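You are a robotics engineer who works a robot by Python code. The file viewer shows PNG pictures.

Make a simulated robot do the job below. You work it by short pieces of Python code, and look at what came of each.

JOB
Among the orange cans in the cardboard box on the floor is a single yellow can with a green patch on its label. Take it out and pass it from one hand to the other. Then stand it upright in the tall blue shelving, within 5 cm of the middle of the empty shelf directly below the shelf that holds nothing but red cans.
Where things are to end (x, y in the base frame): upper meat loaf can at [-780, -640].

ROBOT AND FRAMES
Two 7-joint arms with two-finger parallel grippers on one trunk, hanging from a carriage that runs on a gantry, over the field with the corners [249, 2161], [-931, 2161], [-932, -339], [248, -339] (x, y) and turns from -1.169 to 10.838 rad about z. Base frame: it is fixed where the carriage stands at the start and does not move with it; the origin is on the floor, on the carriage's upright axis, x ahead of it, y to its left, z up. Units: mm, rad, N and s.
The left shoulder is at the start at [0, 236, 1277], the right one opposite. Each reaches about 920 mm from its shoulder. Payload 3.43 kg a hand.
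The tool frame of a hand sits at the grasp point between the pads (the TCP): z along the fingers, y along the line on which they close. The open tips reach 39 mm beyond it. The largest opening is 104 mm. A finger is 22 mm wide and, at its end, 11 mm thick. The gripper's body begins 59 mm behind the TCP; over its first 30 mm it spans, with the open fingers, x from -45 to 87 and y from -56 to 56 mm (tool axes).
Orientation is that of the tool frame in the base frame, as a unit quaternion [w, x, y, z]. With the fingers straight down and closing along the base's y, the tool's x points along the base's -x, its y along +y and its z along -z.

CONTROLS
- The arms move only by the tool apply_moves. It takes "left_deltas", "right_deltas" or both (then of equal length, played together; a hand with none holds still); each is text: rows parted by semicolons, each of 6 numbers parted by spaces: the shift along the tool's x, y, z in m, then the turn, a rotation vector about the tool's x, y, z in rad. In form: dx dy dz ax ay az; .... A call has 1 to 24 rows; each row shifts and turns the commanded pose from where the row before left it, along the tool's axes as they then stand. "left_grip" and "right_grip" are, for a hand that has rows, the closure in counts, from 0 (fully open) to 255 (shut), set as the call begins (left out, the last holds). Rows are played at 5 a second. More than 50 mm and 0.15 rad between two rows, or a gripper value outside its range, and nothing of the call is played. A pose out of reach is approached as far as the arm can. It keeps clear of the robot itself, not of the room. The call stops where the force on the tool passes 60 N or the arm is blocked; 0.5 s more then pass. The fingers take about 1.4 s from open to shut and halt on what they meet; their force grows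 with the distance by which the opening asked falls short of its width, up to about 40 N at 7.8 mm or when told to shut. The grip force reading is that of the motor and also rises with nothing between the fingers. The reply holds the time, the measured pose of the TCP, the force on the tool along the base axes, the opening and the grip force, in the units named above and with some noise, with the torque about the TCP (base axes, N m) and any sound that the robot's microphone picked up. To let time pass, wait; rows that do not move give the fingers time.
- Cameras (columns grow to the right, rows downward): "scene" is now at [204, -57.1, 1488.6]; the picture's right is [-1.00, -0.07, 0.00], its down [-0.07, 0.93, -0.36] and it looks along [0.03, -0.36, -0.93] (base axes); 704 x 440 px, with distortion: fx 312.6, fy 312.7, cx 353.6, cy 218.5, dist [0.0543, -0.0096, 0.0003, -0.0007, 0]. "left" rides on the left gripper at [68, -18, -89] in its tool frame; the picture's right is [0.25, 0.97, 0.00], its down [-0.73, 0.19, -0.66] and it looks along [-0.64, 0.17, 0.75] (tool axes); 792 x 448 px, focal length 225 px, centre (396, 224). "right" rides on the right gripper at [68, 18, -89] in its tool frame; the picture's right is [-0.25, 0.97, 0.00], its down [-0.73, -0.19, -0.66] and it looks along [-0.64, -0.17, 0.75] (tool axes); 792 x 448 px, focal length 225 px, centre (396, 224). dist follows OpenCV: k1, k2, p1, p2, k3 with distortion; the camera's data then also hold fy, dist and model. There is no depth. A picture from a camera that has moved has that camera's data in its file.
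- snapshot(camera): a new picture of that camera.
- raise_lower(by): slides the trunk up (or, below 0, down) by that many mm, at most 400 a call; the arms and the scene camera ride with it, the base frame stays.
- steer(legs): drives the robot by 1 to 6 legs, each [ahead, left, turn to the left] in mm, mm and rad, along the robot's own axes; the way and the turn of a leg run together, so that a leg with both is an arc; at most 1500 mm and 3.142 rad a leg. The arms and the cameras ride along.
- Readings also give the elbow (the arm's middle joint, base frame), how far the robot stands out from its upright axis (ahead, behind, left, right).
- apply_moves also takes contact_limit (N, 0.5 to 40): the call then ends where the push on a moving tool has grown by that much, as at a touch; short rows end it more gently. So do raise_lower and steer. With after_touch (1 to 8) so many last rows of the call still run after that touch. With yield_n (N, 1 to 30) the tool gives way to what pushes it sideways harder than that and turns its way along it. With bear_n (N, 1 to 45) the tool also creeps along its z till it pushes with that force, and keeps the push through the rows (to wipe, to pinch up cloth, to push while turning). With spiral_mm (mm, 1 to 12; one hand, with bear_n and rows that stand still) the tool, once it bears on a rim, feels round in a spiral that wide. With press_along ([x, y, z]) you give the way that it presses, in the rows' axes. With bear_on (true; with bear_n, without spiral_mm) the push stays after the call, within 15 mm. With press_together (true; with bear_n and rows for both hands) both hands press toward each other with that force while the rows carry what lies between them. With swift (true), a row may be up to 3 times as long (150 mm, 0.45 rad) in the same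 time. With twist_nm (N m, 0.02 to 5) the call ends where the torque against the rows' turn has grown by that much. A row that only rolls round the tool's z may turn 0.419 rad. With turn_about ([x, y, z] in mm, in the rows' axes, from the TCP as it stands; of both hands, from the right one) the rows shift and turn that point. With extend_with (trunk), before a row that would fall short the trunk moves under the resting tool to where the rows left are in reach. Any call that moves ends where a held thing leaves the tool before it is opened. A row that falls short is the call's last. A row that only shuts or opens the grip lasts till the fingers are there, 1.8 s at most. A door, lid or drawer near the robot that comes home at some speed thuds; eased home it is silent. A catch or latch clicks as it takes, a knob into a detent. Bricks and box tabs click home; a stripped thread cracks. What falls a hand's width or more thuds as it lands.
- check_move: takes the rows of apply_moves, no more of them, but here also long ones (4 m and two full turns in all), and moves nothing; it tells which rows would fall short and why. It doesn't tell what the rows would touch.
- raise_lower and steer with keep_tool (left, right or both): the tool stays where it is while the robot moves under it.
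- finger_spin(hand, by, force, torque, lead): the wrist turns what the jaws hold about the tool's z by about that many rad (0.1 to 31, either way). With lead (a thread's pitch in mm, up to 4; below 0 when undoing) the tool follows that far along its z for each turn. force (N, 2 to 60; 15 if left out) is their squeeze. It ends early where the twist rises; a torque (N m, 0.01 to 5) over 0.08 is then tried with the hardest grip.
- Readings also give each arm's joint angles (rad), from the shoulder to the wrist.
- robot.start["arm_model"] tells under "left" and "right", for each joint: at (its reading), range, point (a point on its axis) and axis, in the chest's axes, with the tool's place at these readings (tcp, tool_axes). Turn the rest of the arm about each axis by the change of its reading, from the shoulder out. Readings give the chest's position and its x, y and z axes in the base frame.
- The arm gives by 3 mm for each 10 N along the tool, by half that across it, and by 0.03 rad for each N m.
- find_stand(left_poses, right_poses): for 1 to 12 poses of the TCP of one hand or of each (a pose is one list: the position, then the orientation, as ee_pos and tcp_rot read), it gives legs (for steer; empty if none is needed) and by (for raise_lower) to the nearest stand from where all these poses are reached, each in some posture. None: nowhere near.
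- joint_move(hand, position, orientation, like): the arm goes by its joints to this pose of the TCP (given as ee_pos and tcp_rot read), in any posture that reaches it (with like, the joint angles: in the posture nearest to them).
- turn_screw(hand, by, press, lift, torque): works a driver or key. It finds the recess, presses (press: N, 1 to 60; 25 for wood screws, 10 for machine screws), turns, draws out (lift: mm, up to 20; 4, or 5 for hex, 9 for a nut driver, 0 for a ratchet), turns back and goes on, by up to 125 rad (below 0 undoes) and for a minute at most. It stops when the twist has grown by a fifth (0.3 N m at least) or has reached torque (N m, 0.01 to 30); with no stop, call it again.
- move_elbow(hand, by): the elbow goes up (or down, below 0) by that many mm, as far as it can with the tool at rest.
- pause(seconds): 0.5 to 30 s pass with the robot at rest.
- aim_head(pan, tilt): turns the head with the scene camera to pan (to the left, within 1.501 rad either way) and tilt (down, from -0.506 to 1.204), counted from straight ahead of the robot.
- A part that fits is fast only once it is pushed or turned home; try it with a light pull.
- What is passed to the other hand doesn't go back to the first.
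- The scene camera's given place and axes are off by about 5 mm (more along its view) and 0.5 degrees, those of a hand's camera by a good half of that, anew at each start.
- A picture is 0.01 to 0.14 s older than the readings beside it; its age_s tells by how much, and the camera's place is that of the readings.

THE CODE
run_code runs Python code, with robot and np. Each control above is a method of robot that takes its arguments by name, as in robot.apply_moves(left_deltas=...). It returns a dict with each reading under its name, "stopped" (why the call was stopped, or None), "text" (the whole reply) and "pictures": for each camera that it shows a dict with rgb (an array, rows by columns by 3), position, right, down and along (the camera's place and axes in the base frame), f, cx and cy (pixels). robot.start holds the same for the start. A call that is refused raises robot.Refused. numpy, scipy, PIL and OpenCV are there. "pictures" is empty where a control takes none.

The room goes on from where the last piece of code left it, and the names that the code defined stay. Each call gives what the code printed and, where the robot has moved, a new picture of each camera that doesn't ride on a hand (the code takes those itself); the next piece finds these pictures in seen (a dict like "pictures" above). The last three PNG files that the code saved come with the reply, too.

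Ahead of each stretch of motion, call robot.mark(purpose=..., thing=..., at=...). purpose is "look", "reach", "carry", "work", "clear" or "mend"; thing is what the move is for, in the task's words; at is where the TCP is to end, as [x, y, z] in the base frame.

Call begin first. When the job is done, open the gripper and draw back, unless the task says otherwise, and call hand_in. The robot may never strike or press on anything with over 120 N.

Request:
begin()

```text
The code runs in /workdir/runs/start0.
clock: 0.0
left_ee_pos: [323.5, -66.2, 823.7]
left_tcp_rot: [-0.001, 0.0, 1.0, 0.0]
left_wrist_force: [0.1, 0.0, 0.0]
left_moment: [0.0, -0.01, 0.02]
left_finger_gap: 104.1
left_finger_force: 0.0
left_joint angles: [-0.749, -0.23, 0.674, 1.356, 0.813, -2.258, 1.562]
left_elbow: [51.6, 190.5, 989.0]
right_ee_pos: [329.2, -345.4, 794.4]
right_tcp_rot: [0.0, 0.0, 1.0, 0.0]
right_wrist_force: [-0.3, -0.5, 1.0]
right_moment: [0.02, 0.02, 0.0]
right_finger_gap: 103.8
right_finger_force: 0.1
right_joint angles: [0.319, -0.543, 0.634, 1.653, 2.382, 2.171, 2.063]
right_elbow: [-29.4, -226.9, 982.0]
trunk travel left (down, up): [-290.0, 350.0]
robot x, y, heading: [-1.4, -1.5, -0.0]
stands out: [391.0, 163.0, 347.0, 411.0]
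chest position: [-0.7, -0.9, 1276.3]
chest axes: [[1.0, 0.0, 0.0], [0.0, 1.0, 0.0], [0.0, 0.0, 1.0]]
head pan, tilt: [-1.499, 1.201]
at 0 s; pictures: scene
```

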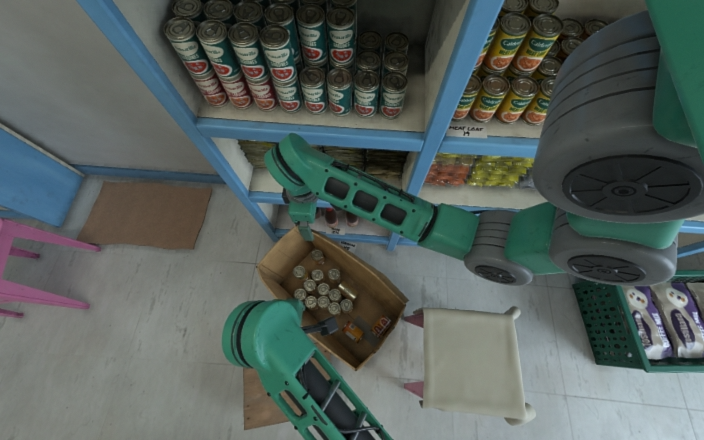

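```python
import numpy as np, json
from PIL import Image
s=robot.start
for k,v in s.items():
    if k not in('pictures','text'): print(k,v)
def info(p): 
    return {k:(np.round(v,4).tolist() if not isinstance(v,str) else v) for k,v in p.items() if k!='rgb'}
def save(p,name,sc=2):
    im=Image.fromarray(np.asarray(p['rgb']).astype(np.uint8))
    im=im.resize((int(im.width*sc),int(im.height*sc)),Image.LANCZOS); im.save(name)
P={}
for c in ['scene','left','right']:
    r=robot.snapshot(camera=c)
    p=r['pictures'][c]; P[c+'0']=p
    print(c,info(p)); save(p,c+'0.png')
```

```text
stopped None
clock 0.0
left_ee_pos [323.5, -66.2, 823.7]
left_tcp_rot [-0.001, 0.0, 1.0, 0.0]
left_wrist_force [0.1, 0.0, 0.0]
left_moment [0.0, -0.01, 0.02]
left_finger_gap 104.1
left_finger_force 0.0
left_joint angles [-0.749, -0.23, 0.674, 1.356, 0.813, -2.258, 1.562]
left_elbow [51.6, 190.5, 989.0]
right_ee_pos [329.2, -345.4, 794.4]
right_tcp_rot [0.0, 0.0, 1.0, 0.0]
right_wrist_force [-0.3, -0.5, 1.0]
right_moment [0.02, 0.02, 0.0]
right_finger_gap 103.8
right_finger_force 0.1
right_joint angles [0.319, -0.543, 0.634, 1.653, 2.382, 2.171, 2.063]
right_elbow [-29.4, -226.9, 982.0]
trunk travel left (down, up) [-290.0, 350.0]
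robot x, y, heading [-1.4, -1.5, -0.0]
stands out [391.0, 163.0, 347.0, 411.0]
chest position [-0.7, -0.9, 1276.3]
chest axes [[1.0, 0.0, 0.0], [0.0, 1.0, 0.0], [0.0, 0.0, 1.0]]
head pan, tilt [-1.499, 1.201]
arm_model {'left': {'at': [-0.74927, -0.23056, 0.673, 1.3556, 0.81315, -2.25776, 1.56242], 'range': [[-1.8675, 1.8675], [-1.15192, 2.16421], [-0.45379, 1.65806], [0.03491, 2.56563], [-2.86234, 2.86234], [-2.86234, 2.86234], [-3.00197, 3.00197]], 'point': [[0.0, 235.9, 102.8], [0.0, 235.9, 0.0], [-27.1, 261.1, -157.4], [48.5, 190.8, -287.5], [140.6, 105.1, -296.9], [323.3, -64.8, -239.2], [323.3, -64.8, -309.2]], 'axis': [[0.0, 0.0, 1.0], [-0.6811, -0.7322, 0.0], [-0.6811, -0.7322, 0.0], [-0.6811, -0.7322, 0.0], [-0.7133, 0.6636, -0.2253], [-0.8659, -0.0073, 0.5002], [0.0, -0.0001, 1.0]], 'slides': [False, False, False, False, False, False, False], 'tcp': [323.3, -64.8, -453.7], 'tool_axes': [[-1.0, 0.0001, 0.0], [0.0001, 1.0, 0.0001], [0.0, 0.0001, -1.0]]}, 'right': {'at': [0.31992, -0.5421, 0.63408, 1.65318, 2.38255, 2.17119, 2.06246], 'range': [[-1.8675, 1.8675], [-1.15192, 2.16421], [-0.45379, 1.65806], [0.03491, 2.56563], [-2.86234, 2.86234], [-2.86234, 2.86234], [-3.00197, 3.00197]], 'point': [[0.0, -235.9, 102.8], [0.0, -235.9, 0.0], [-79.2, -209.7, -138.5], [-29.6, -226.1, -296.1], [89.2, -265.5, -312.1], [328.6, -344.8, -267.7], [328.6, -344.8, -337.7]], 'axis': [[0.0, 0.0, -1.0], [-0.3145, -0.9492, 0.0], [-0.3145, -0.9492, 0.0], [-0.3145, -0.9492, 0.0], [0.9349, -0.3098, 0.1735], [0.7633, 0.4089, -0.5001], [0.0, 0.0, -1.0]], 'slides': [False, False, False, False, False, False, False], 'tcp': [328.6, -344.8, -482.2], 'tool_axes': [[-1.0, -0.0001, 0.0], [-0.0001, 1.0, 0.0], [0.0, 0.0, -1.0]]}}
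scene {'position': [204.0, -57.1, 1488.6], 'right': [-0.9975, -0.0707, 0.0], 'down': [-0.0659, 0.9297, -0.3624], 'along': [0.0256, -0.3614, -0.932], 'f': 312.6, 'cx': 353.6, 'cy': 218.5, 'fy': 312.7, 'dist': [0.0543, -0.0096, 0.0003, -0.0007, 0.0], 'model': 'radial', 'age_s': 0.085}
left {'position': [253.6, -82.1, 911.7], 'right': [-0.2531, 0.9674, 0.0007], 'down': [0.729, 0.1903, 0.6575], 'along': [0.6359, 0.1668, -0.7535], 'f': 224.7, 'cx': 396.0, 'cy': 224.0, 'age_s': 0.074}
right {'position': [260.6, -327.8, 883.0], 'right': [0.2529, 0.9675, 0.0027], 'down': [0.7286, -0.1923, 0.6573], 'along': [0.6365, -0.1643, -0.7536], 'f': 224.7, 'cx': 396.0, 'cy': 224.0, 'age_s': 0.075}
at 0 s; pictures: scene0.png, left0.png, right0.png
```

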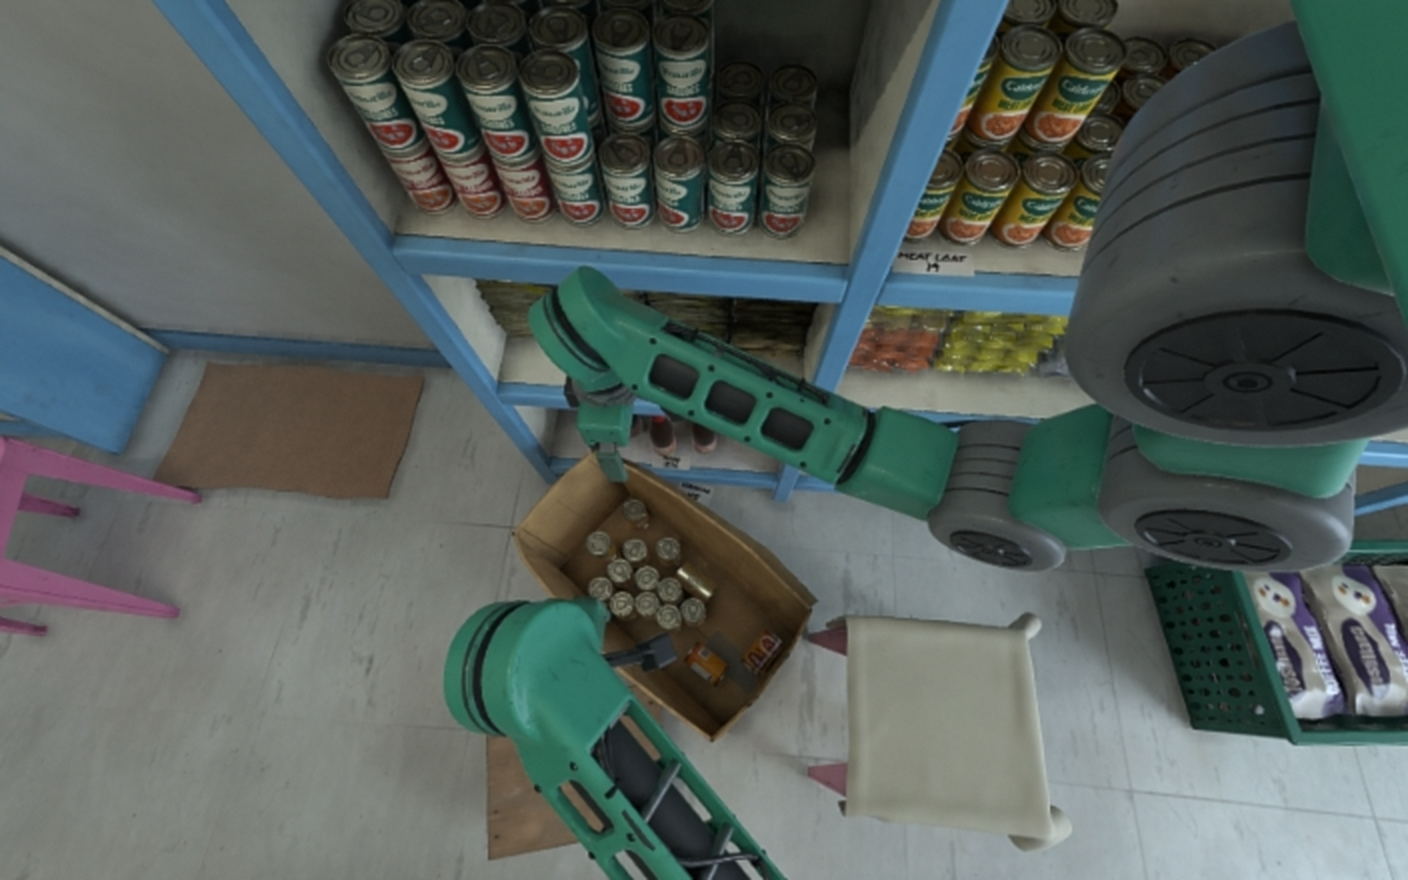

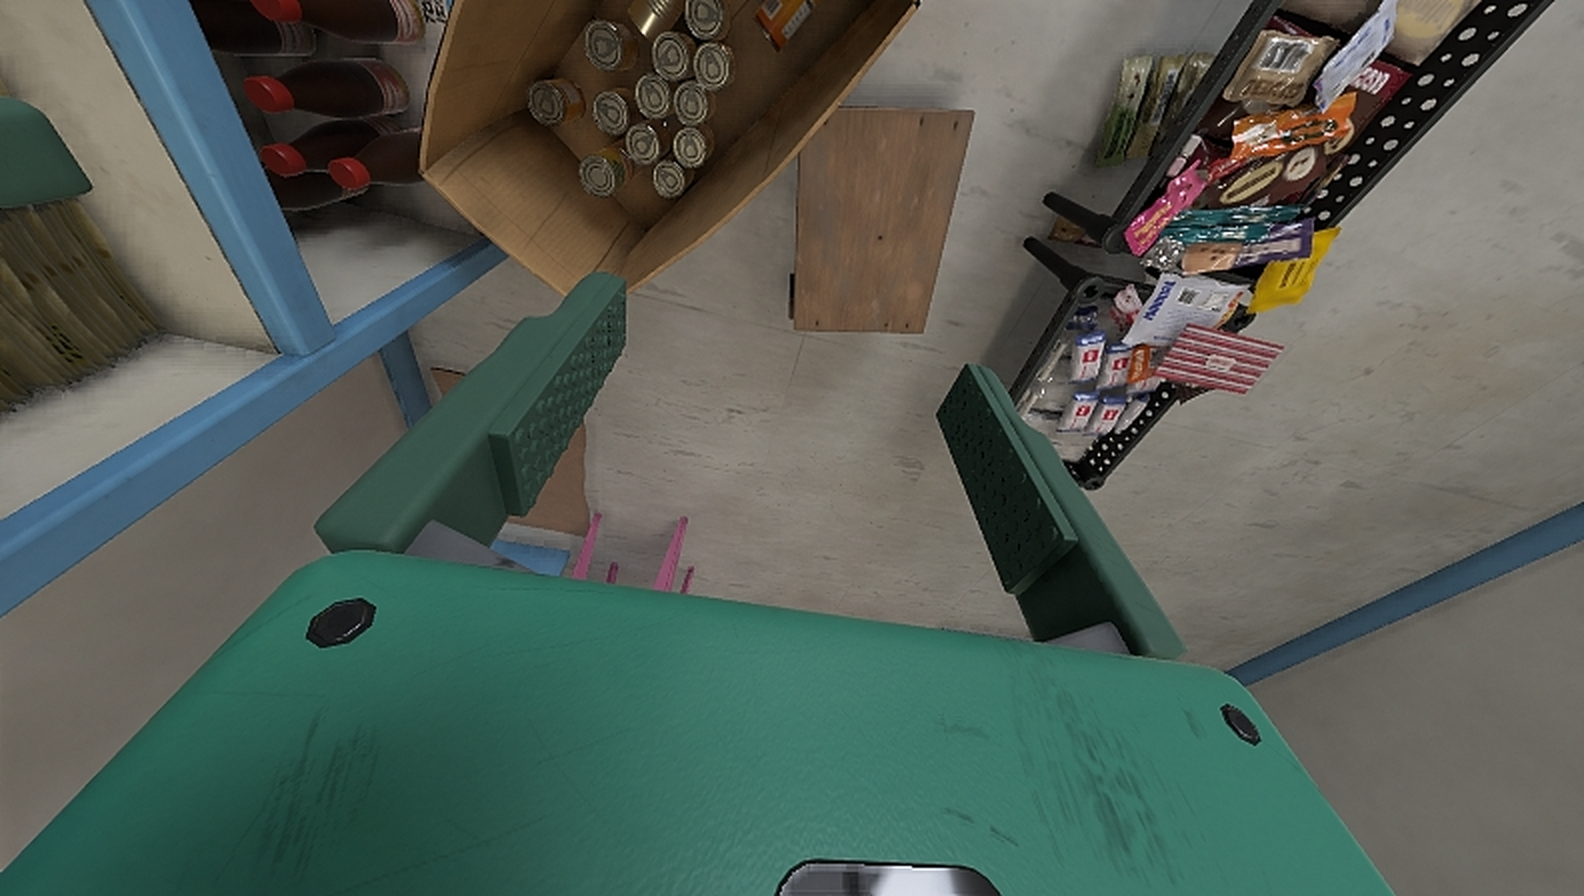

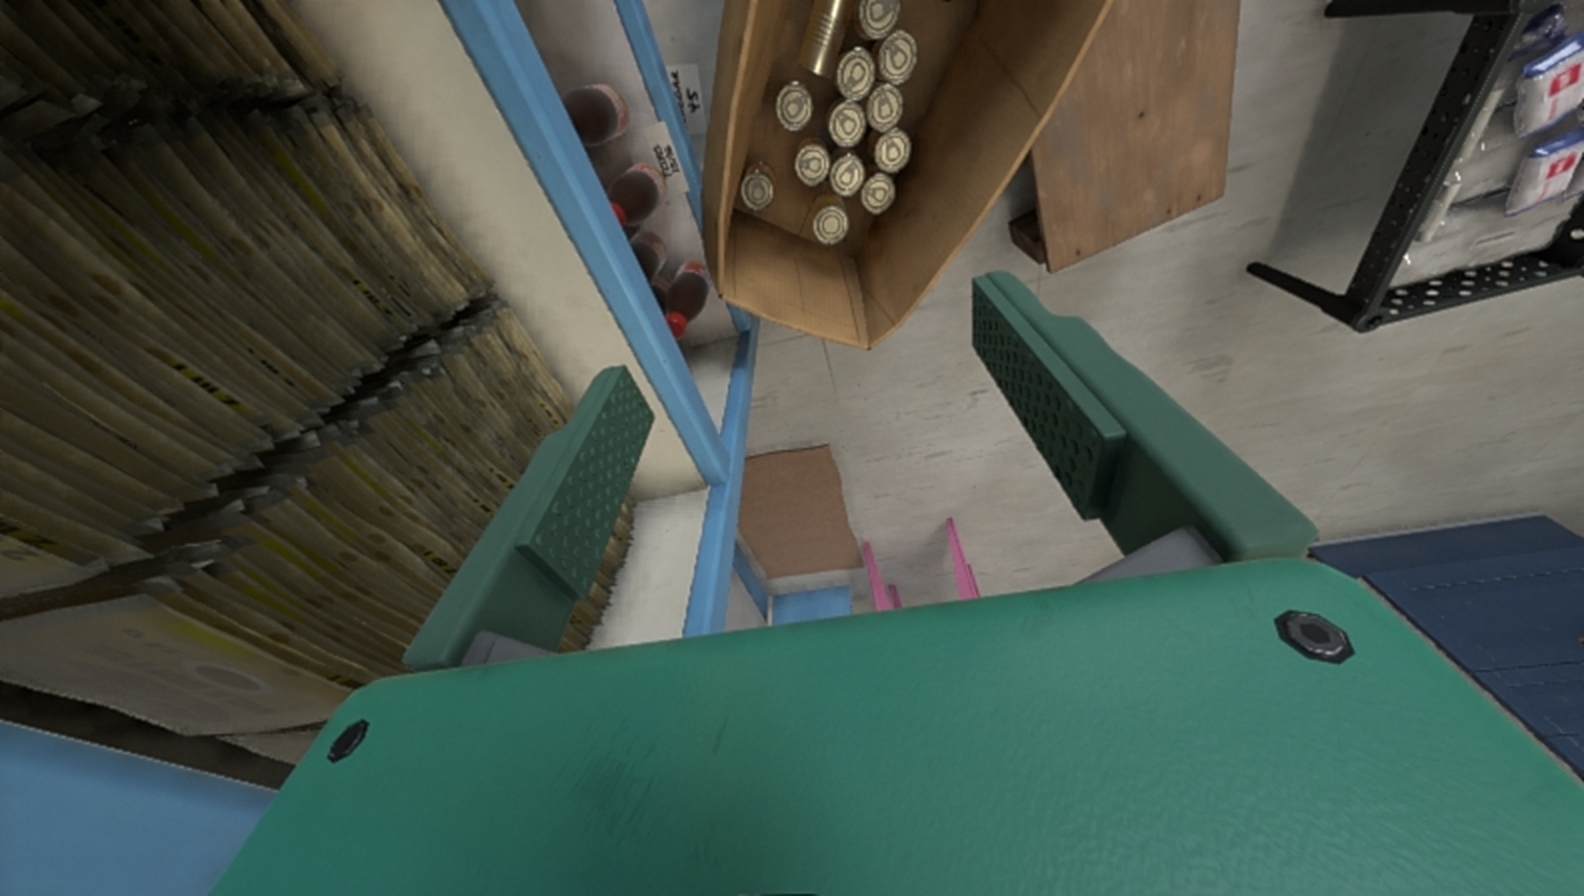

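```python
def crop(p,box,name,sc=8,gain=1.0):
    a=np.clip(np.asarray(p['rgb']).astype(float)*gain,0,255).astype(np.uint8)
    im=Image.fromarray(a).crop(box)
    im=im.resize((im.width*sc,im.height*sc),Image.BICUBIC); im.save(name)
def avg(c,n=8):
    ps=[robot.snapshot(camera=c)['pictures'][c] for i in range(n)]
    p=dict(ps[-1]); p['rgb']=np.mean([np.asarray(q['rgb']).astype(float) for q in ps],0)
    for k in ['position','right','down','along']:
        p[k]=np.mean([q[k] for q in ps],0)
    return p
for c in ['scene','left','right']: P[c+'0']=avg(c)
crop(P['scene0'],(250,215,420,380),'a.png',7,1.5)
crop(P['left0'],(240,0,420,130),'b.png',8,1.6)
crop(P['right0'],(340,0,500,150),'c.png',7,1.4)
```

```text
at 0 s; pictures: a.png, b.png, c.png
```

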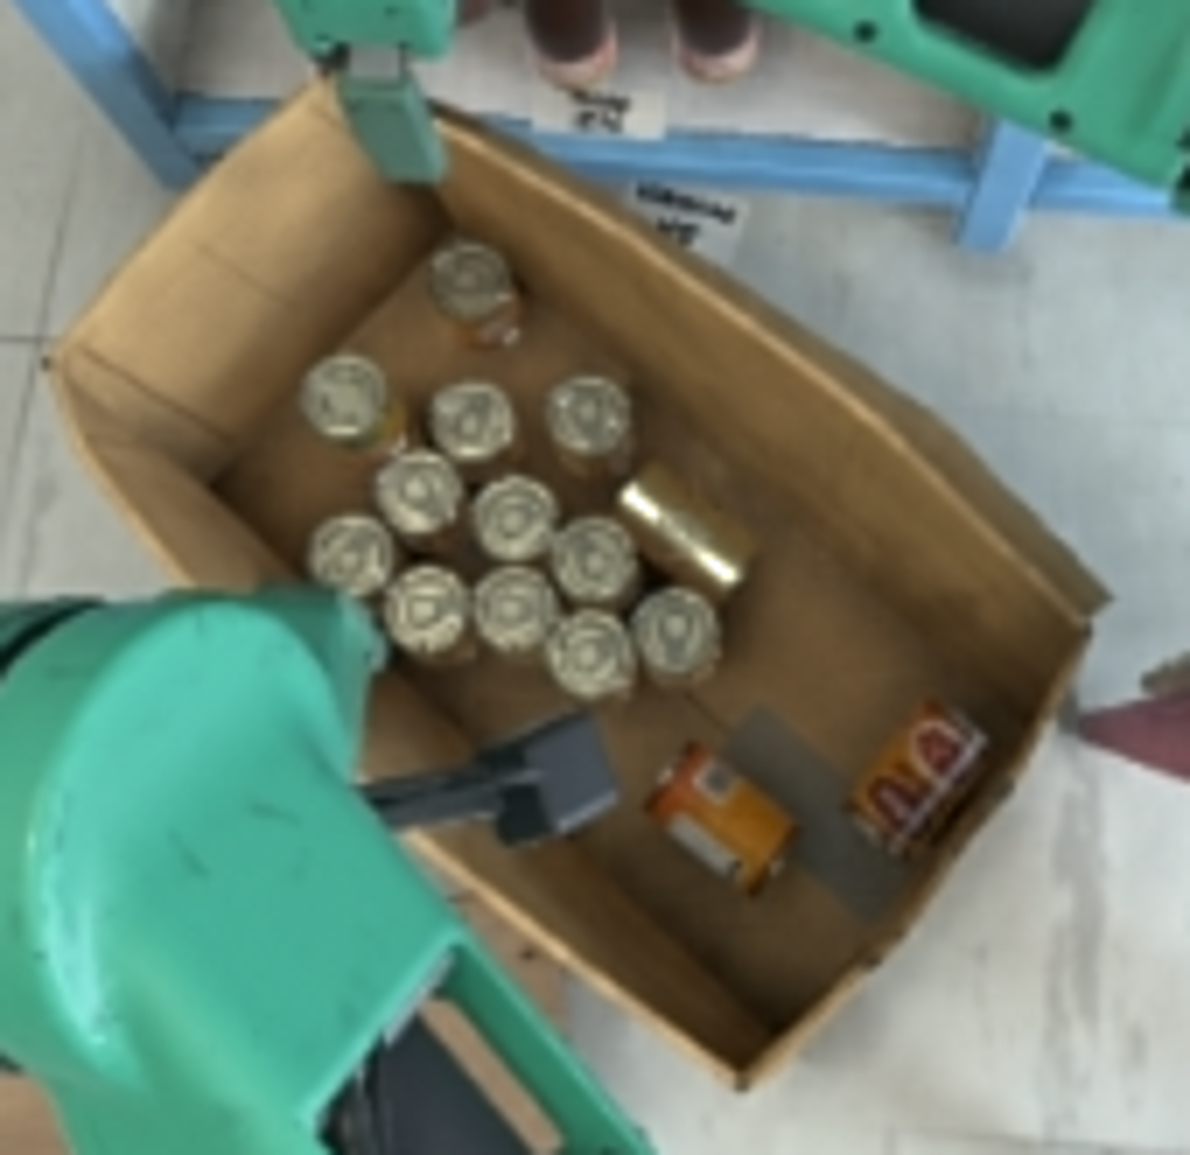

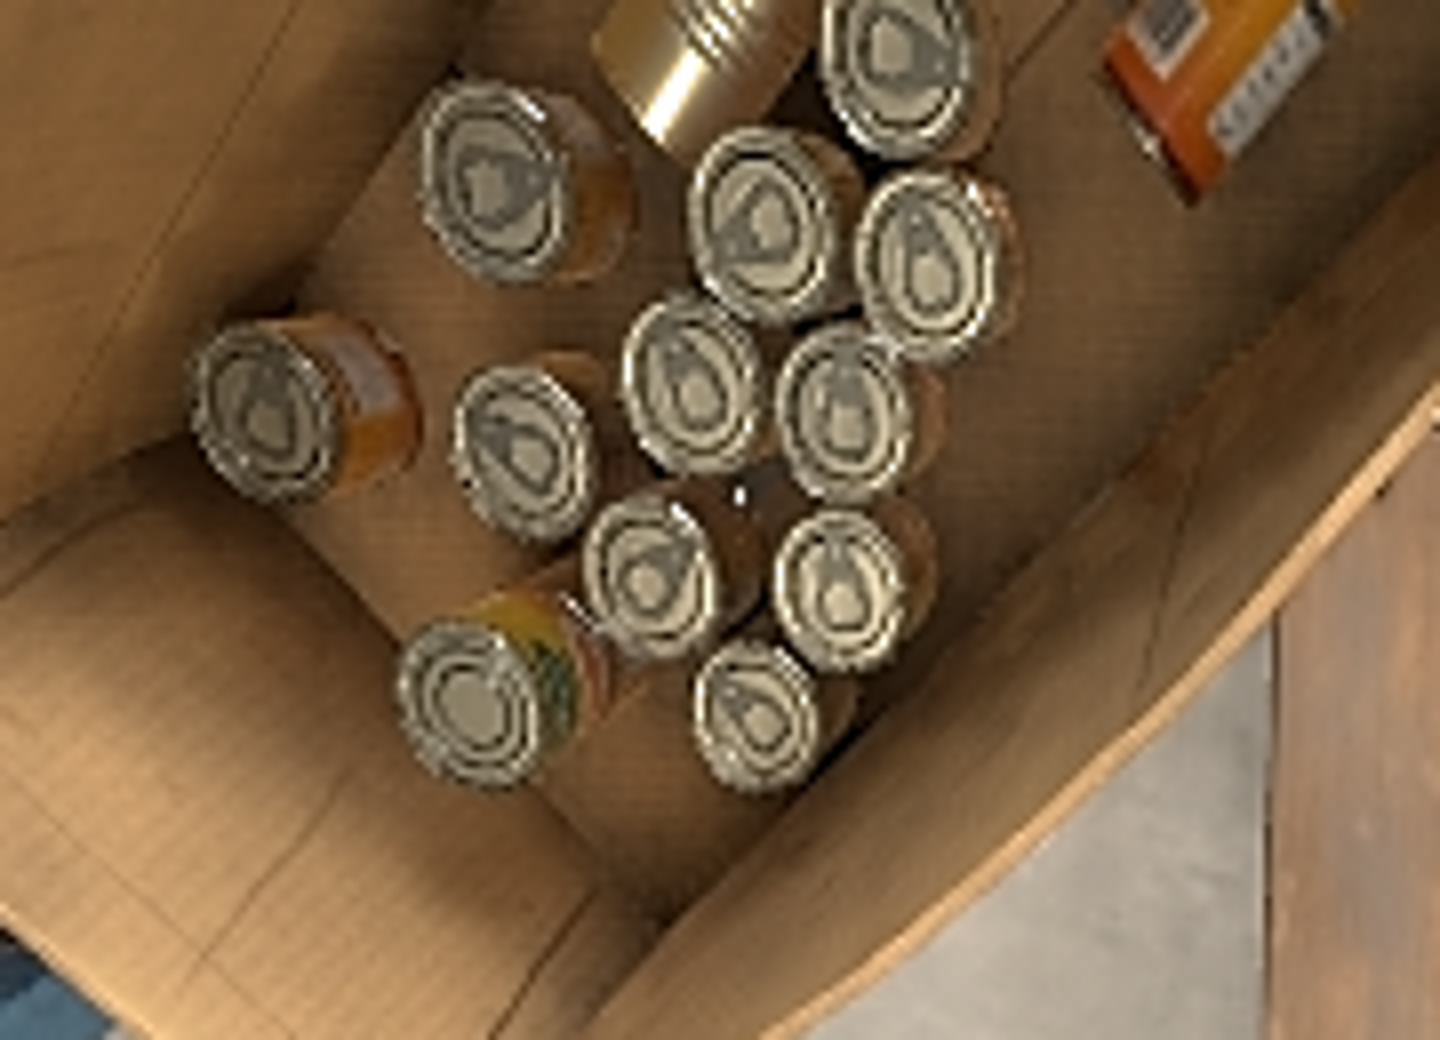

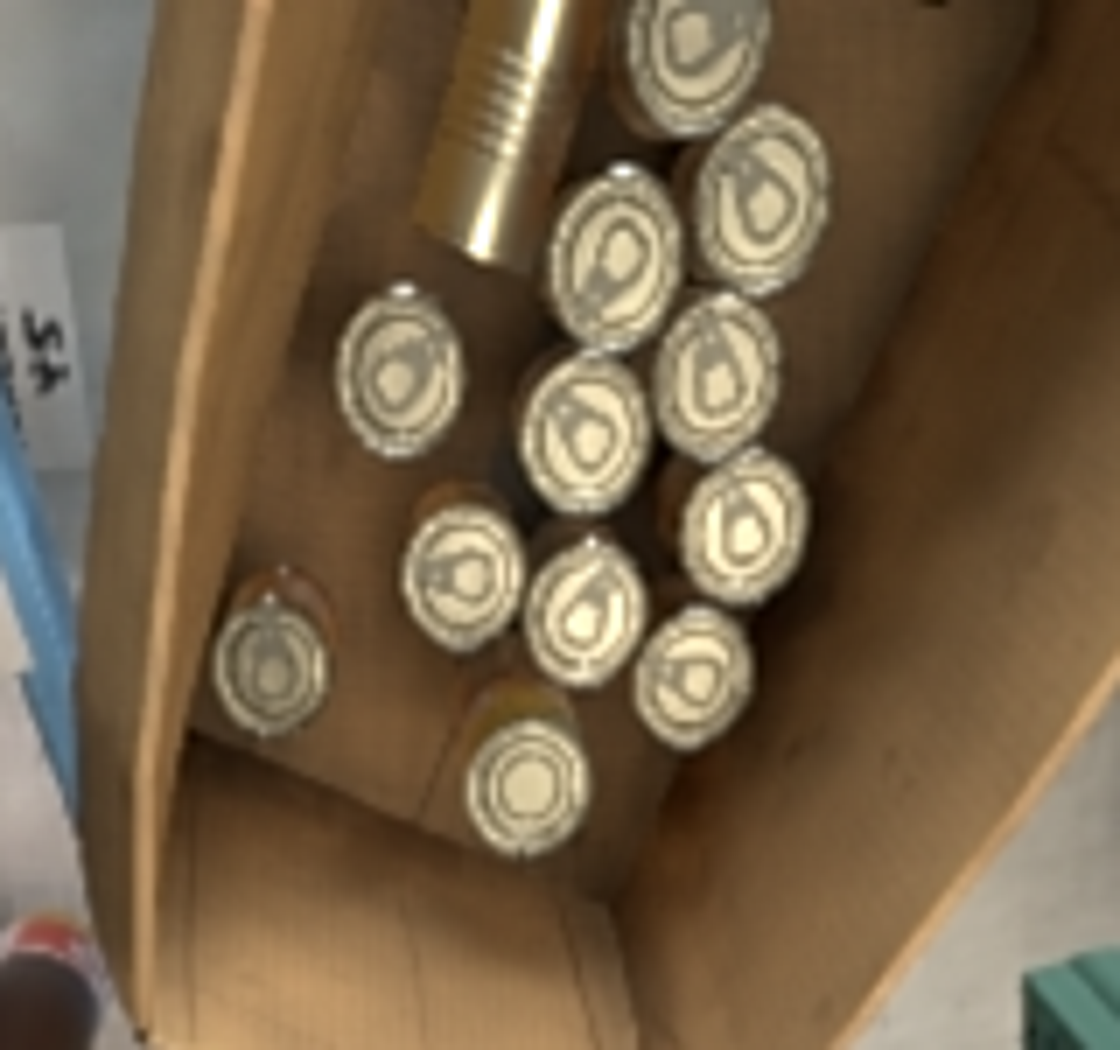

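```python
import cv2
from scipy.spatial.transform import Rotation as Rot
def ray(p,u,v):
    f=p['f']; fy=p.get('fy',f)
    if p.get('dist') is not None:
        K=np.array([[f,0,p['cx']],[0,fy,p['cy']],[0,0,1]],float)
        x,y=cv2.undistortPoints(np.array([[[u,v]]],float),K,np.array(p['dist'],float))[0,0]
    else: x,y=(u-p['cx'])/f,(v-p['cy'])/fy
    d=x*np.array(p['right'])+y*np.array(p['down'])+np.array(p['along'])
    return np.array(p['position'],float),d/np.linalg.norm(d)
def proj(p,X):
    X=np.atleast_2d(np.array(X,float))-np.array(p['position'])
    c=np.stack([X@np.array(p['right']),X@np.array(p['down']),X@np.array(p['along'])],1)
    f=p['f']; fy=p.get('fy',f)
    K=np.array([[f,0,p['cx']],[0,fy,p['cy']],[0,0,1]],float)
    d=np.array(p['dist'],float) if p.get('dist') is not None else np.zeros(5)
    return cv2.projectPoints(c,np.zeros(3),np.zeros(3),K,d)[0][:,0]
def tri(obs):
    A=np.zeros((3,3));b=np.zeros(3);rs=[]
    for p,u,v in obs:
        o,d=ray(p,u,v);M=np.eye(3)-np.outer(d,d);A+=M;b+=M@o;rs.append((M,o))
    X=np.linalg.solve(A,b)
    return X.round(1),[round(float(np.linalg.norm(M@(X-o))),1) for M,o in rs]
def onplane(p,u,v,ax,val):
    o,d=ray(p,u,v);return (o+d*(val-o[ax])/d[ax]).round(1)
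S=lambda x,y:(P['scene0'],250+x/7,215+y/7)
L=lambda x,y:(P['left0'],240+x/8,y/8)
R_=lambda x,y:(P['right0'],340+x/7,y/7)
print('yellow',tri([S(345,396),L(469,704),R_(528,787)]))
print('n1',tri([S(418,490),L(650,577),R_(586,614)]))
print('n2',tri([S(472,420),L(523,452),R_(463,577)]))
print('n3',tri([S(352,556),L(756,716),R_(694,679)]))
print('n4',tri([S(470,279),L(263,412),R_(270,668)]))
print('n5',tri([S(589,414),L(495,182),R_(400,374)]))
S2=lambda x,y:(P['scene0'],x/2,y/2)
L2=lambda x,y:(P['left0'],x/2,y/2)
R2=lambda x,y:(P['right0'],x/2,y/2)
print('corner A',tri([S(48,364),R2(869,348)]))
print('corner B',tri([L2(422,174),R_(142,1035)]))
print('bottom A',tri([S(212,487),L(640,925),R_(615,910)]))
print('bottom B',tri([L(190,440),R_(190,735)]))
```

```text
yellow (array([ 452.7, -316.3,  170.3]), [4.3, 4.0, 3.9])
n1 (array([ 415. , -276.8,   78.7]), [3.6, 4.2, 3.3])
n2 (array([ 387.8, -325.6,   72.5]), [4.8, 4.1, 4.3])
n3 (array([ 452.4, -233.6,   77.1]), [3.8, 4.2, 4.0])
n4 (array([ 399. , -417.1,   78.5]), [4.9, 3.8, 4.8])
n5 (array([ 312.2, -334.7,   72.2]), [4.7, 4.2, 3.7])
corner A (array([ 595.2, -296.7,  296.6]), [3.4, 3.4])
corner B (array([ 468.2, -479.2,  297.3]), [1.8, 1.8])
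bottom A (array([ 556.1, -280.9,   43.4]), [9.3, 6.2, 5.6])
bottom B (array([ 428. , -474.6,   15. ]), [4.4, 4.4])
at 0 s; pictures: none, as the robot has not moved
```

```python
print('post1',onplane(*S(180,190),2,0),'post2',onplane(*S(958,246),2,0),onplane(*S(1003,250),2,0))
for nm,uv in dict(railL=(395,238),railLb=(405,272),railR=(848,266),railRb=(842,302),rail2L=(500,385),rail2Lb=(505,403),rail3=(690,468),post_top=(225,0),post2top=(1005,0)).items():
    print(nm,[onplane(*S2(*uv),1,y).tolist() for y in(-470,-490,-510)])
print('joint',tri([L2(333,337),R2(728,478),S2(502,403)]))
print('stool feet',onplane(*S2(808,636),2,0),onplane(*S2(808,772),2,0))
for z in (400,450,500):print('stool top',[onplane(*S2(*uv),2,z).tolist() for uv in[(848,617),(1035,622),(1065,830),(845,812)]])
print('box',[onplane(*S(*uv),2,297).tolist() for uv in[(48,364),(335,70),(1090,630),(742,1085)]])
def q_of(M):
    q=Rot.from_matrix(M).as_quat();return [q[3],q[0],q[1],q[2]]
def M_of(q): return Rot.from_quat([q[1],q[2],q[3],q[0]]).as_matrix()
def down(yaw): # tool x points to the direction yaw
    x=np.array([np.cos(yaw),np.sin(yaw),0]);z=np.array([0,0,-1.]);return np.stack([x,np.cross(z,x),z],1)
for h in ['left','right']:
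    for yaw in (145,-35):
        print(h,yaw,robot.find_stand(**{h+'_poses':[[453,-316,170]+q_of(down(np.radians(yaw)))]}))
```

```text
post1 [ 620.1 -482.1    0. ] post2 [  70.2 -479.6    0. ] [  38.6 -479.     0. ]
railL [[562.0, -470.0, 941.2], [579.3, -490.0, 914.7], [596.7, -510.0, 888.1]]
railLb [[579.1, -470.0, 881.0], [597.3, -490.0, 851.6], [615.5, -510.0, 822.1]]
railR [[86.1, -470.0, 942.3], [80.4, -490.0, 915.8], [74.7, -510.0, 889.3]]
railRb [[79.1, -470.0, 876.8], [73.0, -490.0, 847.1], [67.0, -510.0, 817.5]]
rail2L [[561.6, -470.0, 591.0], [578.9, -490.0, 547.5], [596.3, -510.0, 504.1]]
rail2Lb [[575.3, -470.0, 520.0], [593.3, -490.0, 473.1], [611.3, -510.0, 426.2]]
rail3 [[269.6, -470.0, 237.0], [272.7, -490.0, 176.4], [275.9, -510.0, 115.7]]
post_top [[561.0, -470.0, 1182.8], [578.3, -490.0, 1168.0], [595.6, -510.0, 1153.2]]
post2top [[46.4, -470.0, 1211.9], [38.8, -490.0, 1198.5], [31.1, -510.0, 1185.1]]
joint (array([ 589.5, -483.6,  501. ]), [13.2, 17.3, 5.5])
stool feet [ -16.6 -169.3    0. ] [-18.3  98.8   0. ]
stool top [[-23.5, -174.3, 400.0], [-329.0, -191.0, 400.0], [-332.6, 99.0, 400.0], [-13.7, 104.3, 400.0]]
stool top [[-13.1, -168.9, 450.0], [-304.5, -184.9, 450.0], [-307.9, 91.8, 450.0], [-3.7, 96.9, 450.0]]
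stool top [[-2.6, -163.5, 500.0], [-280.0, -178.7, 500.0], [-283.3, 84.7, 500.0], [6.3, 89.5, 500.0]]
box [[592.4, -294.1, 297.0], [459.9, -475.1, 297.0], [21.5, -192.7, 297.0], [189.3, 32.4, 297.0]]
left 145 {'stopped': None, 'text': 'legs: None\nby: None', 'legs': None, 'by': None, 'pictures': {}}
left -35 {'stopped': None, 'text': 'legs: None\nby: None', 'legs': None, 'by': None, 'pictures': {}}
right 145 {'stopped': None, 'text': 'legs: None\nby: None', 'legs': None, 'by': None, 'pictures': {}}
right -35 {'stopped': None, 'text': 'legs: None\nby: None', 'legs': None, 'by': None, 'pictures': {}}
at 0 s; pictures: scene
```

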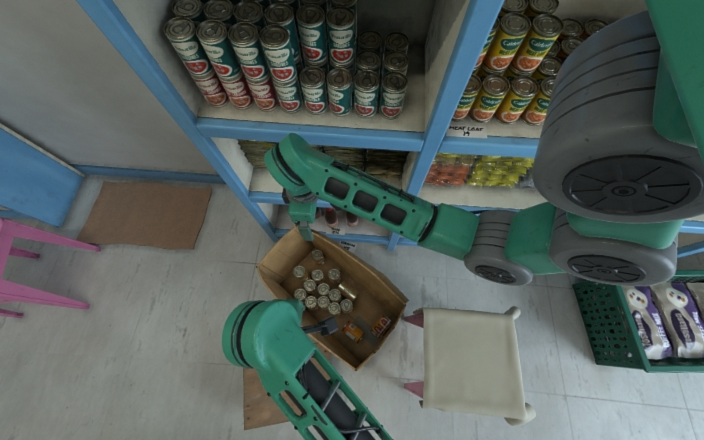

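```python
from scipy.optimize import least_squares, minimize
AM=robot.start['arm_model']
def rotm(a,t):
    a=a/np.linalg.norm(a);K=np.array([[0,-a[2],a[1]],[a[2],0,-a[0]],[-a[1],a[0],0]])
    return np.eye(3)+np.sin(t)*K+(1-np.cos(t))*K@K
AMn={h:{k:np.array(v,float) for k,v in AM[h].items()} for h in AM}
def fk(h,q,full=False):
    m=AMn[h];R=np.eye(3);t=np.zeros(3);pts=[];axs=[];Ts=[]
    for i in range(7):
        p=m['point'][i];pts.append(R@p+t);axs.append(R@m['axis'][i])
        Ri=rotm(m['axis'][i],q[i]-m['at'][i]);ti=p-Ri@p
        t=R@ti+t;R=R@Ri;Ts.append((R,t))
    tcp=R@m['tcp']+t;M=R@m['tool_axes'].T
    if full:return tcp,M,np.array(pts),np.array(axs),Ts
    return tcp,M
for h in AM:
    t,M,pts,axs,_=fk(h,np.zeros(7),True);print(h,t.round(),M.round(2),pts.round(),axs.round(2),sep='\n')
def Rz(a):return rotm(np.array([0,0,1.]),a)
def ik(h,pos,M,chest,head,q0=None,n=12,seed=0):
    m=AMn[h];lo,hi=m['range'].T;p=Rz(head).T@(np.array(pos)-np.array(chest));Mc=Rz(head).T@M
    rng=np.random.default_rng(seed);out=[]
    for i in range(n):
        qi=np.clip(np.array(q0),lo+1e-3,hi-1e-3) if (q0 is not None and i==0) else rng.uniform(lo,hi)
        def f(q):
            t,R=fk(h,q);return np.r_[(t-p),200*Rot.from_matrix(R.T@Mc).as_rotvec(),0.3*(q-qi)]
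        r=least_squares(f,qi,bounds=(lo,hi),max_nfev=60)
        out.append((np.linalg.norm(r.fun[:6]),r.x))
    return sorted(out,key=lambda a:a[0])
for h in AM:
    o=ik(h,[0,236 if h=='left' else -236,-100],down(np.pi),[0,0,986],0,n=8)
    print(h,[(round(e),q.round(2),fk(h,q)[0].round()+[0,0,986]) for e,q in o[:3]])
for z in (200,250,300,350):
    for h in ('left','right'):
        r=robot.find_stand(**{h+'_poses':[[453,-316,z]+q_of(down(np.radians(145)))]});print(z,h,r['legs'],r['by'])
```

```text
left
[   0.  236. -914.]
[[-1.  0.  0.]
 [ 0.  1.  0.]
 [-0.  0. -1.]]
[[   0.  236.  103.]
 [   0.  236.    0.]
 [  -0.  236. -162.]
 [  38.  236. -323.]
 [   0.  236. -444.]
 [   0.  236. -700.]
 [   0.  236. -770.]]
[[ 0.    0.    1.  ]
 [ 0.   -1.    0.  ]
 [ 0.   -1.   -0.  ]
 [ 0.   -1.   -0.  ]
 [-0.    0.    1.  ]
 [-0.   -0.87  0.5 ]
 [-0.   -0.    1.  ]]
right
[   0. -236. -914.]
[[-1.  0. -0.]
 [ 0.  1.  0.]
 [ 0.  0. -1.]]
[[   0. -236.  103.]
 [   0. -236.    0.]
 [  -0. -236. -162.]
 [  38. -236. -323.]
 [   0. -236. -444.]
 [   0. -236. -700.]
 [   0. -236. -770.]]
[[ 0.    0.   -1.  ]
 [-0.   -1.    0.  ]
 [-0.   -1.   -0.  ]
 [-0.   -1.    0.  ]
 [ 0.   -0.   -1.  ]
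 [-0.   -0.87 -0.5 ]
 [-0.    0.   -1.  ]]
left [(165, array([ 0.27,  0.  , -0.23,  0.33,  0.03, -0.11, -0.24]), array([  0., 236.,  65.])), (166, array([ 1.13,  0.  , -0.23,  0.32,  2.86,  0.1 ,  2.25]), array([ -4., 238.,  65.])), (166, array([ 1.09,  0.  , -0.23,  0.32,  2.85,  0.1 ,  2.29]), array([ -4., 238.,  65.]))]
right [(165, array([ 0.27,  0.  , -0.23,  0.33,  0.03, -0.11, -0.25]), array([   0., -236.,   65.])), (166, array([ 1.13,  0.  , -0.23,  0.32,  2.85,  0.1 ,  2.25]), array([  -4., -238.,   65.])), (166, array([ 1.09,  0.  , -0.23,  0.32,  2.85,  0.1 ,  2.29]), array([  -4., -238.,   65.]))]
200 left [[225.0, -225.0, 0.0], [0.0, 0.0, -1.571]] -200.0
200 right [[245.2, -75.0, 0.0], [0.0, 0.0, 0.524]] -200.0
250 left [[150.0, -225.0, 0.0], [0.0, 0.0, -1.571]] -200.0
250 right [[245.2, -75.0, 0.0], [0.0, 0.0, 0.262]] -200.0
300 left [[150.0, -225.0, 0.0], [0.0, 0.0, -1.571]] -200.0
300 right [[245.2, -75.0, 0.0], [0.0, 0.0, 0.262]] -200.0
350 left [[150.0, -225.0, 0.0], [0.0, 0.0, -1.047]] -200.0
350 right [[225.0, -75.0, 0.0]] -200.0
at 0 s; pictures: scene
```

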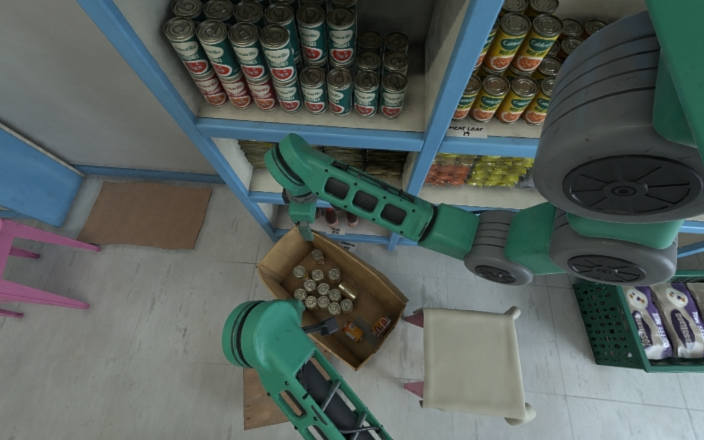

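```python
from scipy.spatial.transform import Slerp
def tilt_pose(yaw,phi): # camera side toward yaw; hand's back leans toward yaw by phi
    e=np.array([np.cos(yaw),np.sin(yaw),0]);up=np.array([0,0,1.])
    z=-(np.sin(phi)*e+np.cos(phi)*up);x=np.cos(phi)*e-np.sin(phi)*up
    return np.stack([x,np.cross(z,x),z],1)
def ease(n,a=0.3):
    t=(np.arange(n)+.5)/n;v=np.minimum(1,np.minimum(t,1-t)/a);return np.cumsum(v)/v.sum()
def path(p0,M0,p1,M1,n,via=None,rs=(0,1)):
    p0=np.array(p0,float);p1=np.array(p1,float);sl=Slerp([0,1],Rot.from_matrix([M0,M1]));out=[]
    cp=[p0]+[np.array(v,float) for v in (via or [])]+[p1]
    for s in ease(n):
        c=cp
        while len(c)>1:c=[a*(1-s)+b*s for a,b in zip(c,c[1:])]
        out.append((c[0],sl(np.clip((s-rs[0])/(rs[1]-rs[0]),0,1)).as_matrix()))
    return out
def rows(p0,M0,poses):
    p=np.array(p0,float);M=M0;o=[]
    for p1,M1 in poses:
        d=M.T@(p1-p)/1000;a=Rot.from_matrix(M.T@M1).as_rotvec()
        assert np.linalg.norm(d)<0.0499 and np.linalg.norm(a)<0.1499,(np.linalg.norm(d),np.linalg.norm(a))
        o.append(' '.join('%.5f'%v for v in np.r_[d,a]));p,M=p1,M1
    return '; '.join(o)
def track(h,q,poses,chest,head):
    out=[];q=np.array(q,float)
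    for p,M in poses:
        e,q=ik(h,p,M,chest,head,q0=q,n=1)[0];out.append((e,q))
    return out
def pose(r,h):return np.array(r[h+'_ee_pos']),M_of(r[h+'_tcp_rot'])
def show(r):
    for k,v in r.items():
        if k not in('pictures','text','arm_model'):print(k,v)
last=robot.start
p0,M0=pose(last,'right');sh=np.array([135,25,-280.])
Mg=tilt_pose(np.radians(148),np.radians(25));G=np.array([453,-316,155.]);pg=G-25*Mg[:,2];pre=pg-110*Mg[:,2]+[15,-10,0]
ps=path(p0+sh,M0,pre,Mg,10)+path(pre,Mg,pg,Mg,5)
ch=np.array(last['chest position'])+sh
for (p,M),(e,q) in zip(ps,track('right',last['right_joint angles'],ps,ch,0)):
    pts=fk('right',q,True)[2]+ch;print(p.round(),round(e,1),q.round(2),pts[3].round(),pts[5].round())
# pad geometry from the right hand camera
pr,Mr=pose(last,'right')
for uv in[(972,280),(973,342),(1113,440),(1085,518)]:
    o,d=ray(*R2(*uv));o=Mr.T@(o-pr);d=Mr.T@d;print((o+d*(52-o[1])/d[1]).round(1))
```

```text
[ 463. -320.  509.] 0.0 [ 0.32 -0.54  0.62  1.66  2.4   2.14  2.1 ] [ 102. -201.  699.] [ 461. -319.  723.]
[ 460. -318.  492.] 0.0 [ 0.32 -0.55  0.57  1.68  2.47  2.03  2.2 ] [  92. -198.  698.] [ 451. -315.  706.]
[ 455. -315.  464.] 0.0 [ 0.31 -0.57  0.5   1.69  2.56  1.85  2.37] [  76. -193.  697.] [ 436. -308.  677.]
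[ 448. -312.  430.] 0.0 [ 0.3  -0.59  0.43  1.68  2.64  1.64  2.55] [  59. -189.  696.] [ 417. -299.  642.]
[ 442. -308.  396.] 0.0 [ 0.28 -0.6   0.37  1.66  2.7   1.43  2.73] [  47. -186.  697.] [ 399. -289.  605.]
[ 436. -305.  362.] 0.0 [ 0.26 -0.59  0.3   1.61  2.74  1.23  2.92] [  38. -186.  696.] [ 382. -278.  568.]
[ 429. -301.  328.] 9.3 [ 0.28 -0.33 -0.23  1.81  2.8   1.08  3.  ] [  32. -182.  686.] [ 365. -278.  532.]
[ 424. -298.  300.] 24.3 [ 0.32 -0.32 -0.23  1.72  2.86  0.98  3.  ] [  38. -180.  685.] [ 355. -284.  506.]
[ 421. -296.  283.] 36.2 [ 0.33 -0.3  -0.23  1.67  2.86  0.95  3.  ] [  43. -181.  683.] [ 354. -286.  493.]
[ 420. -296.  277.] 40.4 [ 0.33 -0.29 -0.23  1.65  2.86  0.94  3.  ] [  45. -181.  682.] [ 353. -287.  489.]
[ 422. -297.  268.] 41.9 [ 0.33 -0.27 -0.23  1.61  2.86  0.93  3.  ] [  52. -183.  680.] [ 356. -289.  481.]
[ 428. -301.  241.] 47.2 [ 0.34 -0.2  -0.23  1.48  2.86  0.88  3.  ] [  74. -191.  675.] [ 367. -293.  458.]
[ 435. -305.  214.] 53.5 [ 0.34 -0.12 -0.23  1.34  2.86  0.83  3.  ] [  98. -199.  671.] [ 376. -298.  435.]
[ 442. -309.  187.] 61.0 [ 0.35 -0.04 -0.23  1.19  2.86  0.77  3.  ] [ 123. -208.  669.] [ 385. -303.  413.]
[ 444. -310.  178.] 63.8 [ 0.35 -0.01 -0.23  1.14  2.86  0.75  3.  ] [ 131. -211.  669.] [ 388. -305.  406.]
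[14.3 52.  27.8]
[-3.4 52.  26.7]
[ 16.4  52.  -39.1]
[ -3.5  52.  -37.4]
at 0 s; pictures: none, as the robot has not moved
```

```python
def jac(h,q):
    t,M,pts,axs,_=fk(h,q,True);return t,M,np.vstack([np.cross(axs,t-pts).T,300*axs.T])
def track(h,q,poses,chest=np.zeros(3),head=0.):
    lo,hi=AMn[h]['range'].T;q=np.array(q,float);out=[];Rh=Rz(head)
    for p,M in poses:
        p=Rh.T@(p-chest);M=Rh.T@M
        for it in range(25):
            t,R,J=jac(h,q);e=np.r_[p-t,300*Rot.from_matrix(M@R.T).as_rotvec()]
            if np.linalg.norm(e)<0.05:break
            w=np.ones(7)
            for k in range(2):
                dq=w*(J.T@np.linalg.solve((J*w)@J.T+25*np.eye(6),e))
                w=np.clip(np.where(dq>0,hi-q,q-lo)/0.4,0.001,1)
            dq*=min(1,0.2/np.abs(dq).max());q=np.clip(q+dq,lo,hi)
        out.append((np.linalg.norm(e),q.copy()))
    return out
def margin(h,tr):
    lo,hi=AMn[h]['range'].T;Q=np.array([q for e,q in tr]);return round(max(e for e,q in tr),1),round(float(np.minimum(Q-lo,hi-Q).min()),2)
for (bx,by,hd) in[(135,25,0),(135,70,0),(135,110,0),(200,60,0),(200,110,0),(240,100,-0.3),(240,110,-0.15)]:
  for yaw in(165,180,195):
   for phi in (20,):
    ch=np.array([bx,by,990.]);s0=Rz(hd)@(p0-np.array(last['chest position']))+ch
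    Mg=tilt_pose(np.radians(yaw),np.radians(phi));pg=G-25*Mg[:,2];pre=pg-110*Mg[:,2]
    ps=path(s0,Rz(hd)@M0,pre,Mg,10)+path(pre,Mg,pg,Mg,5)
    tr=track('right',last['right_joint angles'],ps,ch,hd)
    print(bx,by,hd,yaw,phi,margin('right',tr),tr[-1][1].round(2))
```

```text
135 25 0 165 20 (np.float64(35.6), 0.0) [ 0.28  0.   -0.23  1.06  2.86  0.56  3.  ]
135 25 0 180 20 (np.float64(61.5), 0.0) [ 0.3   0.01 -0.23  1.06  2.86  0.6   2.69]
135 25 0 195 20 (np.float64(95.3), 0.0) [ 0.35  0.09 -0.36  1.16  2.86  0.72  2.26]
135 70 0 165 20 (np.float64(43.0), 0.0) [ 0.42  0.06 -0.23  1.    2.86  0.57  2.89]
135 70 0 180 20 (np.float64(78.2), 0.0) [ 0.45  0.11 -0.33  1.08  2.86  0.65  2.49]
135 70 0 195 20 (np.float64(108.6), 0.0) [ 0.51  0.16 -0.38  1.11  2.86  0.79  2.06]
135 110 0 165 20 (np.float64(56.8), 0.0) [ 0.52  0.12 -0.23  0.93  2.86  0.58  2.75]
135 110 0 180 20 (np.float64(91.1), 0.0) [ 0.56  0.09 -0.14  0.93  2.86  0.69  2.34]
135 110 0 195 20 (np.float64(117.2), 0.0) [ 0.62  0.24 -0.38  1.05  2.86  0.84  1.9 ]
200 60 0 165 20 (np.float64(49.7), 0.0) [ 0.47 -0.13 -0.23  1.18  2.86  0.57  2.83]
200 60 0 180 20 (np.float64(85.0), 0.0) [ 0.51 -0.05 -0.35  1.26  2.86  0.66  2.41]
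200 60 0 195 20 (np.float64(114.4), 0.0) [ 0.6  -0.01 -0.37  1.28  2.86  0.84  1.93]
200 110 0 165 20 (np.float64(69.5), 0.0) [ 0.63 -0.   -0.3   1.16  2.86  0.62  2.6 ]
200 110 0 180 20 (np.float64(102.3), 0.0) [ 0.7   0.05 -0.38  1.21  2.86  0.76  2.15]
200 110 0 195 20 (np.float64(122.4), 0.0) [ 0.78  0.08 -0.37  1.21  2.86  0.94  1.7 ]
240 100 -0.3 165 20 (np.float64(63.4), 0.0) [ 0.28  0.03 -0.23  1.05  2.86  0.6   2.67]
240 100 -0.3 180 20 (np.float64(96.9), 0.0) [ 0.33  0.11 -0.36  1.14  2.86  0.73  2.24]
240 100 -0.3 195 20 (np.float64(119.9), 0.0) [ 0.4   0.15 -0.37  1.14  2.86  0.9   1.79]
240 110 -0.15 165 20 (np.float64(71.6), 0.0) [ 0.5  -0.   -0.32  1.17  2.86  0.63  2.58]
240 110 -0.15 180 20 (np.float64(104.0), 0.0) [ 0.57  0.05 -0.38  1.22  2.86  0.77  2.13]
240 110 -0.15 195 20 (np.float64(123.0), 0.0) [ 0.65  0.08 -0.37  1.22  2.86  0.95  1.67]
at 0 s; pictures: none, as the robot has not moved
```

```python
qr0=np.array(last['right_joint angles']);ql0=np.array(last['left_joint angles'])
ch=np.array([135,25,996.])
Mg=tilt_pose(np.radians(150),np.radians(22));pg=G-25*Mg[:,2];pre=pg-130*Mg[:,2]
e,q1=ik('right',pre,Mg,ch,0,q0=[.3,-.55,.4,1.3,0.2,-0.9,0.2],n=1)[0];print(e,q1.round(2),pre)
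for s in np.linspace(0,1,11):
    t,M,pts,_,_=fk('right',qr0*(1-s)+q1*s,True);print(round(s,1),(t+ch).round(),M[:,2].round(2),'cam',(t+ch+M@[68,18,-89]).round(),'wrist',(pts[5]+ch).round())
tr=track('right',q1,path(pre,Mg,pg,Mg,5),ch);print(margin('right',tr),tr[-1][1].round(2))
print('camera-out option')
for yaw in (310,320,330):
  for by in (-20,25):
    ch2=np.array([135,by,996.]);s0=p0-np.array(last['chest position'])+ch2
    Mg2=tilt_pose(np.radians(yaw),np.radians(-22));pg2=G-25*Mg2[:,2];pre2=pg2-130*Mg2[:,2]
    tr=track('right',qr0,path(s0,M0,pre2,Mg2,20)+path(pre2,Mg2,pg2,Mg2,5),ch2);print(yaw,by,margin('right',tr),tr[19][1].round(2),tr[-1][1].round(2))
```

```text
0.0008735320423774217 [ 0.18 -0.69  0.38  1.39  0.03 -0.86  0.69] [ 402.71508192 -286.96798901  298.71349746]
0.0 [ 463. -319.  513.] [-0. -0. -1.] cam [ 395. -301.  602.] wrist [ 463. -319.  728.]
0.1 [ 459. -401.  507.] [ 0.01 -0.41 -0.91] cam [ 389. -367.  589.] wrist [ 458. -313.  702.]
0.2 [ 468. -461.  530.] [ 0.08 -0.72 -0.68] cam [ 396. -419.  607.] wrist [ 451. -306.  677.]
0.3 [ 492. -488.  567.] [ 0.23 -0.89 -0.4 ] cam [ 423. -440.  642.] wrist [ 442. -298.  652.]
0.4 [ 530. -479.  595.] [ 0.46 -0.88 -0.15] cam [ 465. -424.  671.] wrist [ 432. -291.  628.]
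0.5 [ 568. -438.  598.] [ 0.69 -0.72 -0.03] cam [ 508. -374.  671.] wrist [ 419. -283.  604.]
0.6 [ 593. -379.  567.] [ 0.87 -0.48 -0.06] cam [ 536. -307.  634.] wrist [ 405. -276.  581.]
0.7 [ 591. -320.  505.] [ 0.94 -0.24 -0.25] cam [ 531. -243.  563.] wrist [ 390. -268.  559.]
0.8 [ 555. -279.  426.] [ 0.85 -0.08 -0.52] cam [ 489. -202.  477.] wrist [ 372. -261.  537.]
0.9 [ 488. -267.  351.] [ 0.63 -0.06 -0.78] cam [ 415. -196.  401.] wrist [ 353. -254.  517.]
1.0 [ 403. -287.  299.] [ 0.32 -0.19 -0.93] cam [ 328. -223.  356.] wrist [ 333. -247.  498.]
(np.float64(0.0), 0.51) [ 0.25 -0.14  0.13  0.78 -0.14 -0.48  0.62]
camera-out option
310 -20 (np.float64(0.0), 0.42) [-0.2  -0.58  0.35  1.35  2.42  1.14  0.97] [-0.03 -0.08  0.08  0.77  2.41  0.7   1.16]
310 25 (np.float64(0.0), 0.36) [-0.   -0.59  0.35  1.36  2.48  1.05  0.8 ] [ 0.14 -0.07  0.08  0.76  2.47  0.62  0.99]
320 -20 (np.float64(0.0), 0.34) [-0.14 -0.63  0.34  1.4   2.5   1.02  0.77] [ 0.01 -0.12  0.09  0.8   2.49  0.61  0.93]
320 25 (np.float64(0.0), 0.25) [ 0.08 -0.64  0.35  1.4   2.59  0.95  0.55] [ 0.19 -0.11  0.09  0.79  2.59  0.54  0.72]
330 -20 (np.float64(0.0), 0.22) [-0.05 -0.67  0.34  1.42  2.61  0.91  0.5 ] [ 0.06 -0.15  0.1   0.82  2.62  0.53  0.65]
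330 25 (np.float64(0.0), 0.09) [ 0.18 -0.67  0.34  1.42  2.73  0.86  0.24] [ 0.25 -0.13  0.1   0.8   2.76  0.48  0.37]
at 0 s; pictures: none, as the robot has not moved
```

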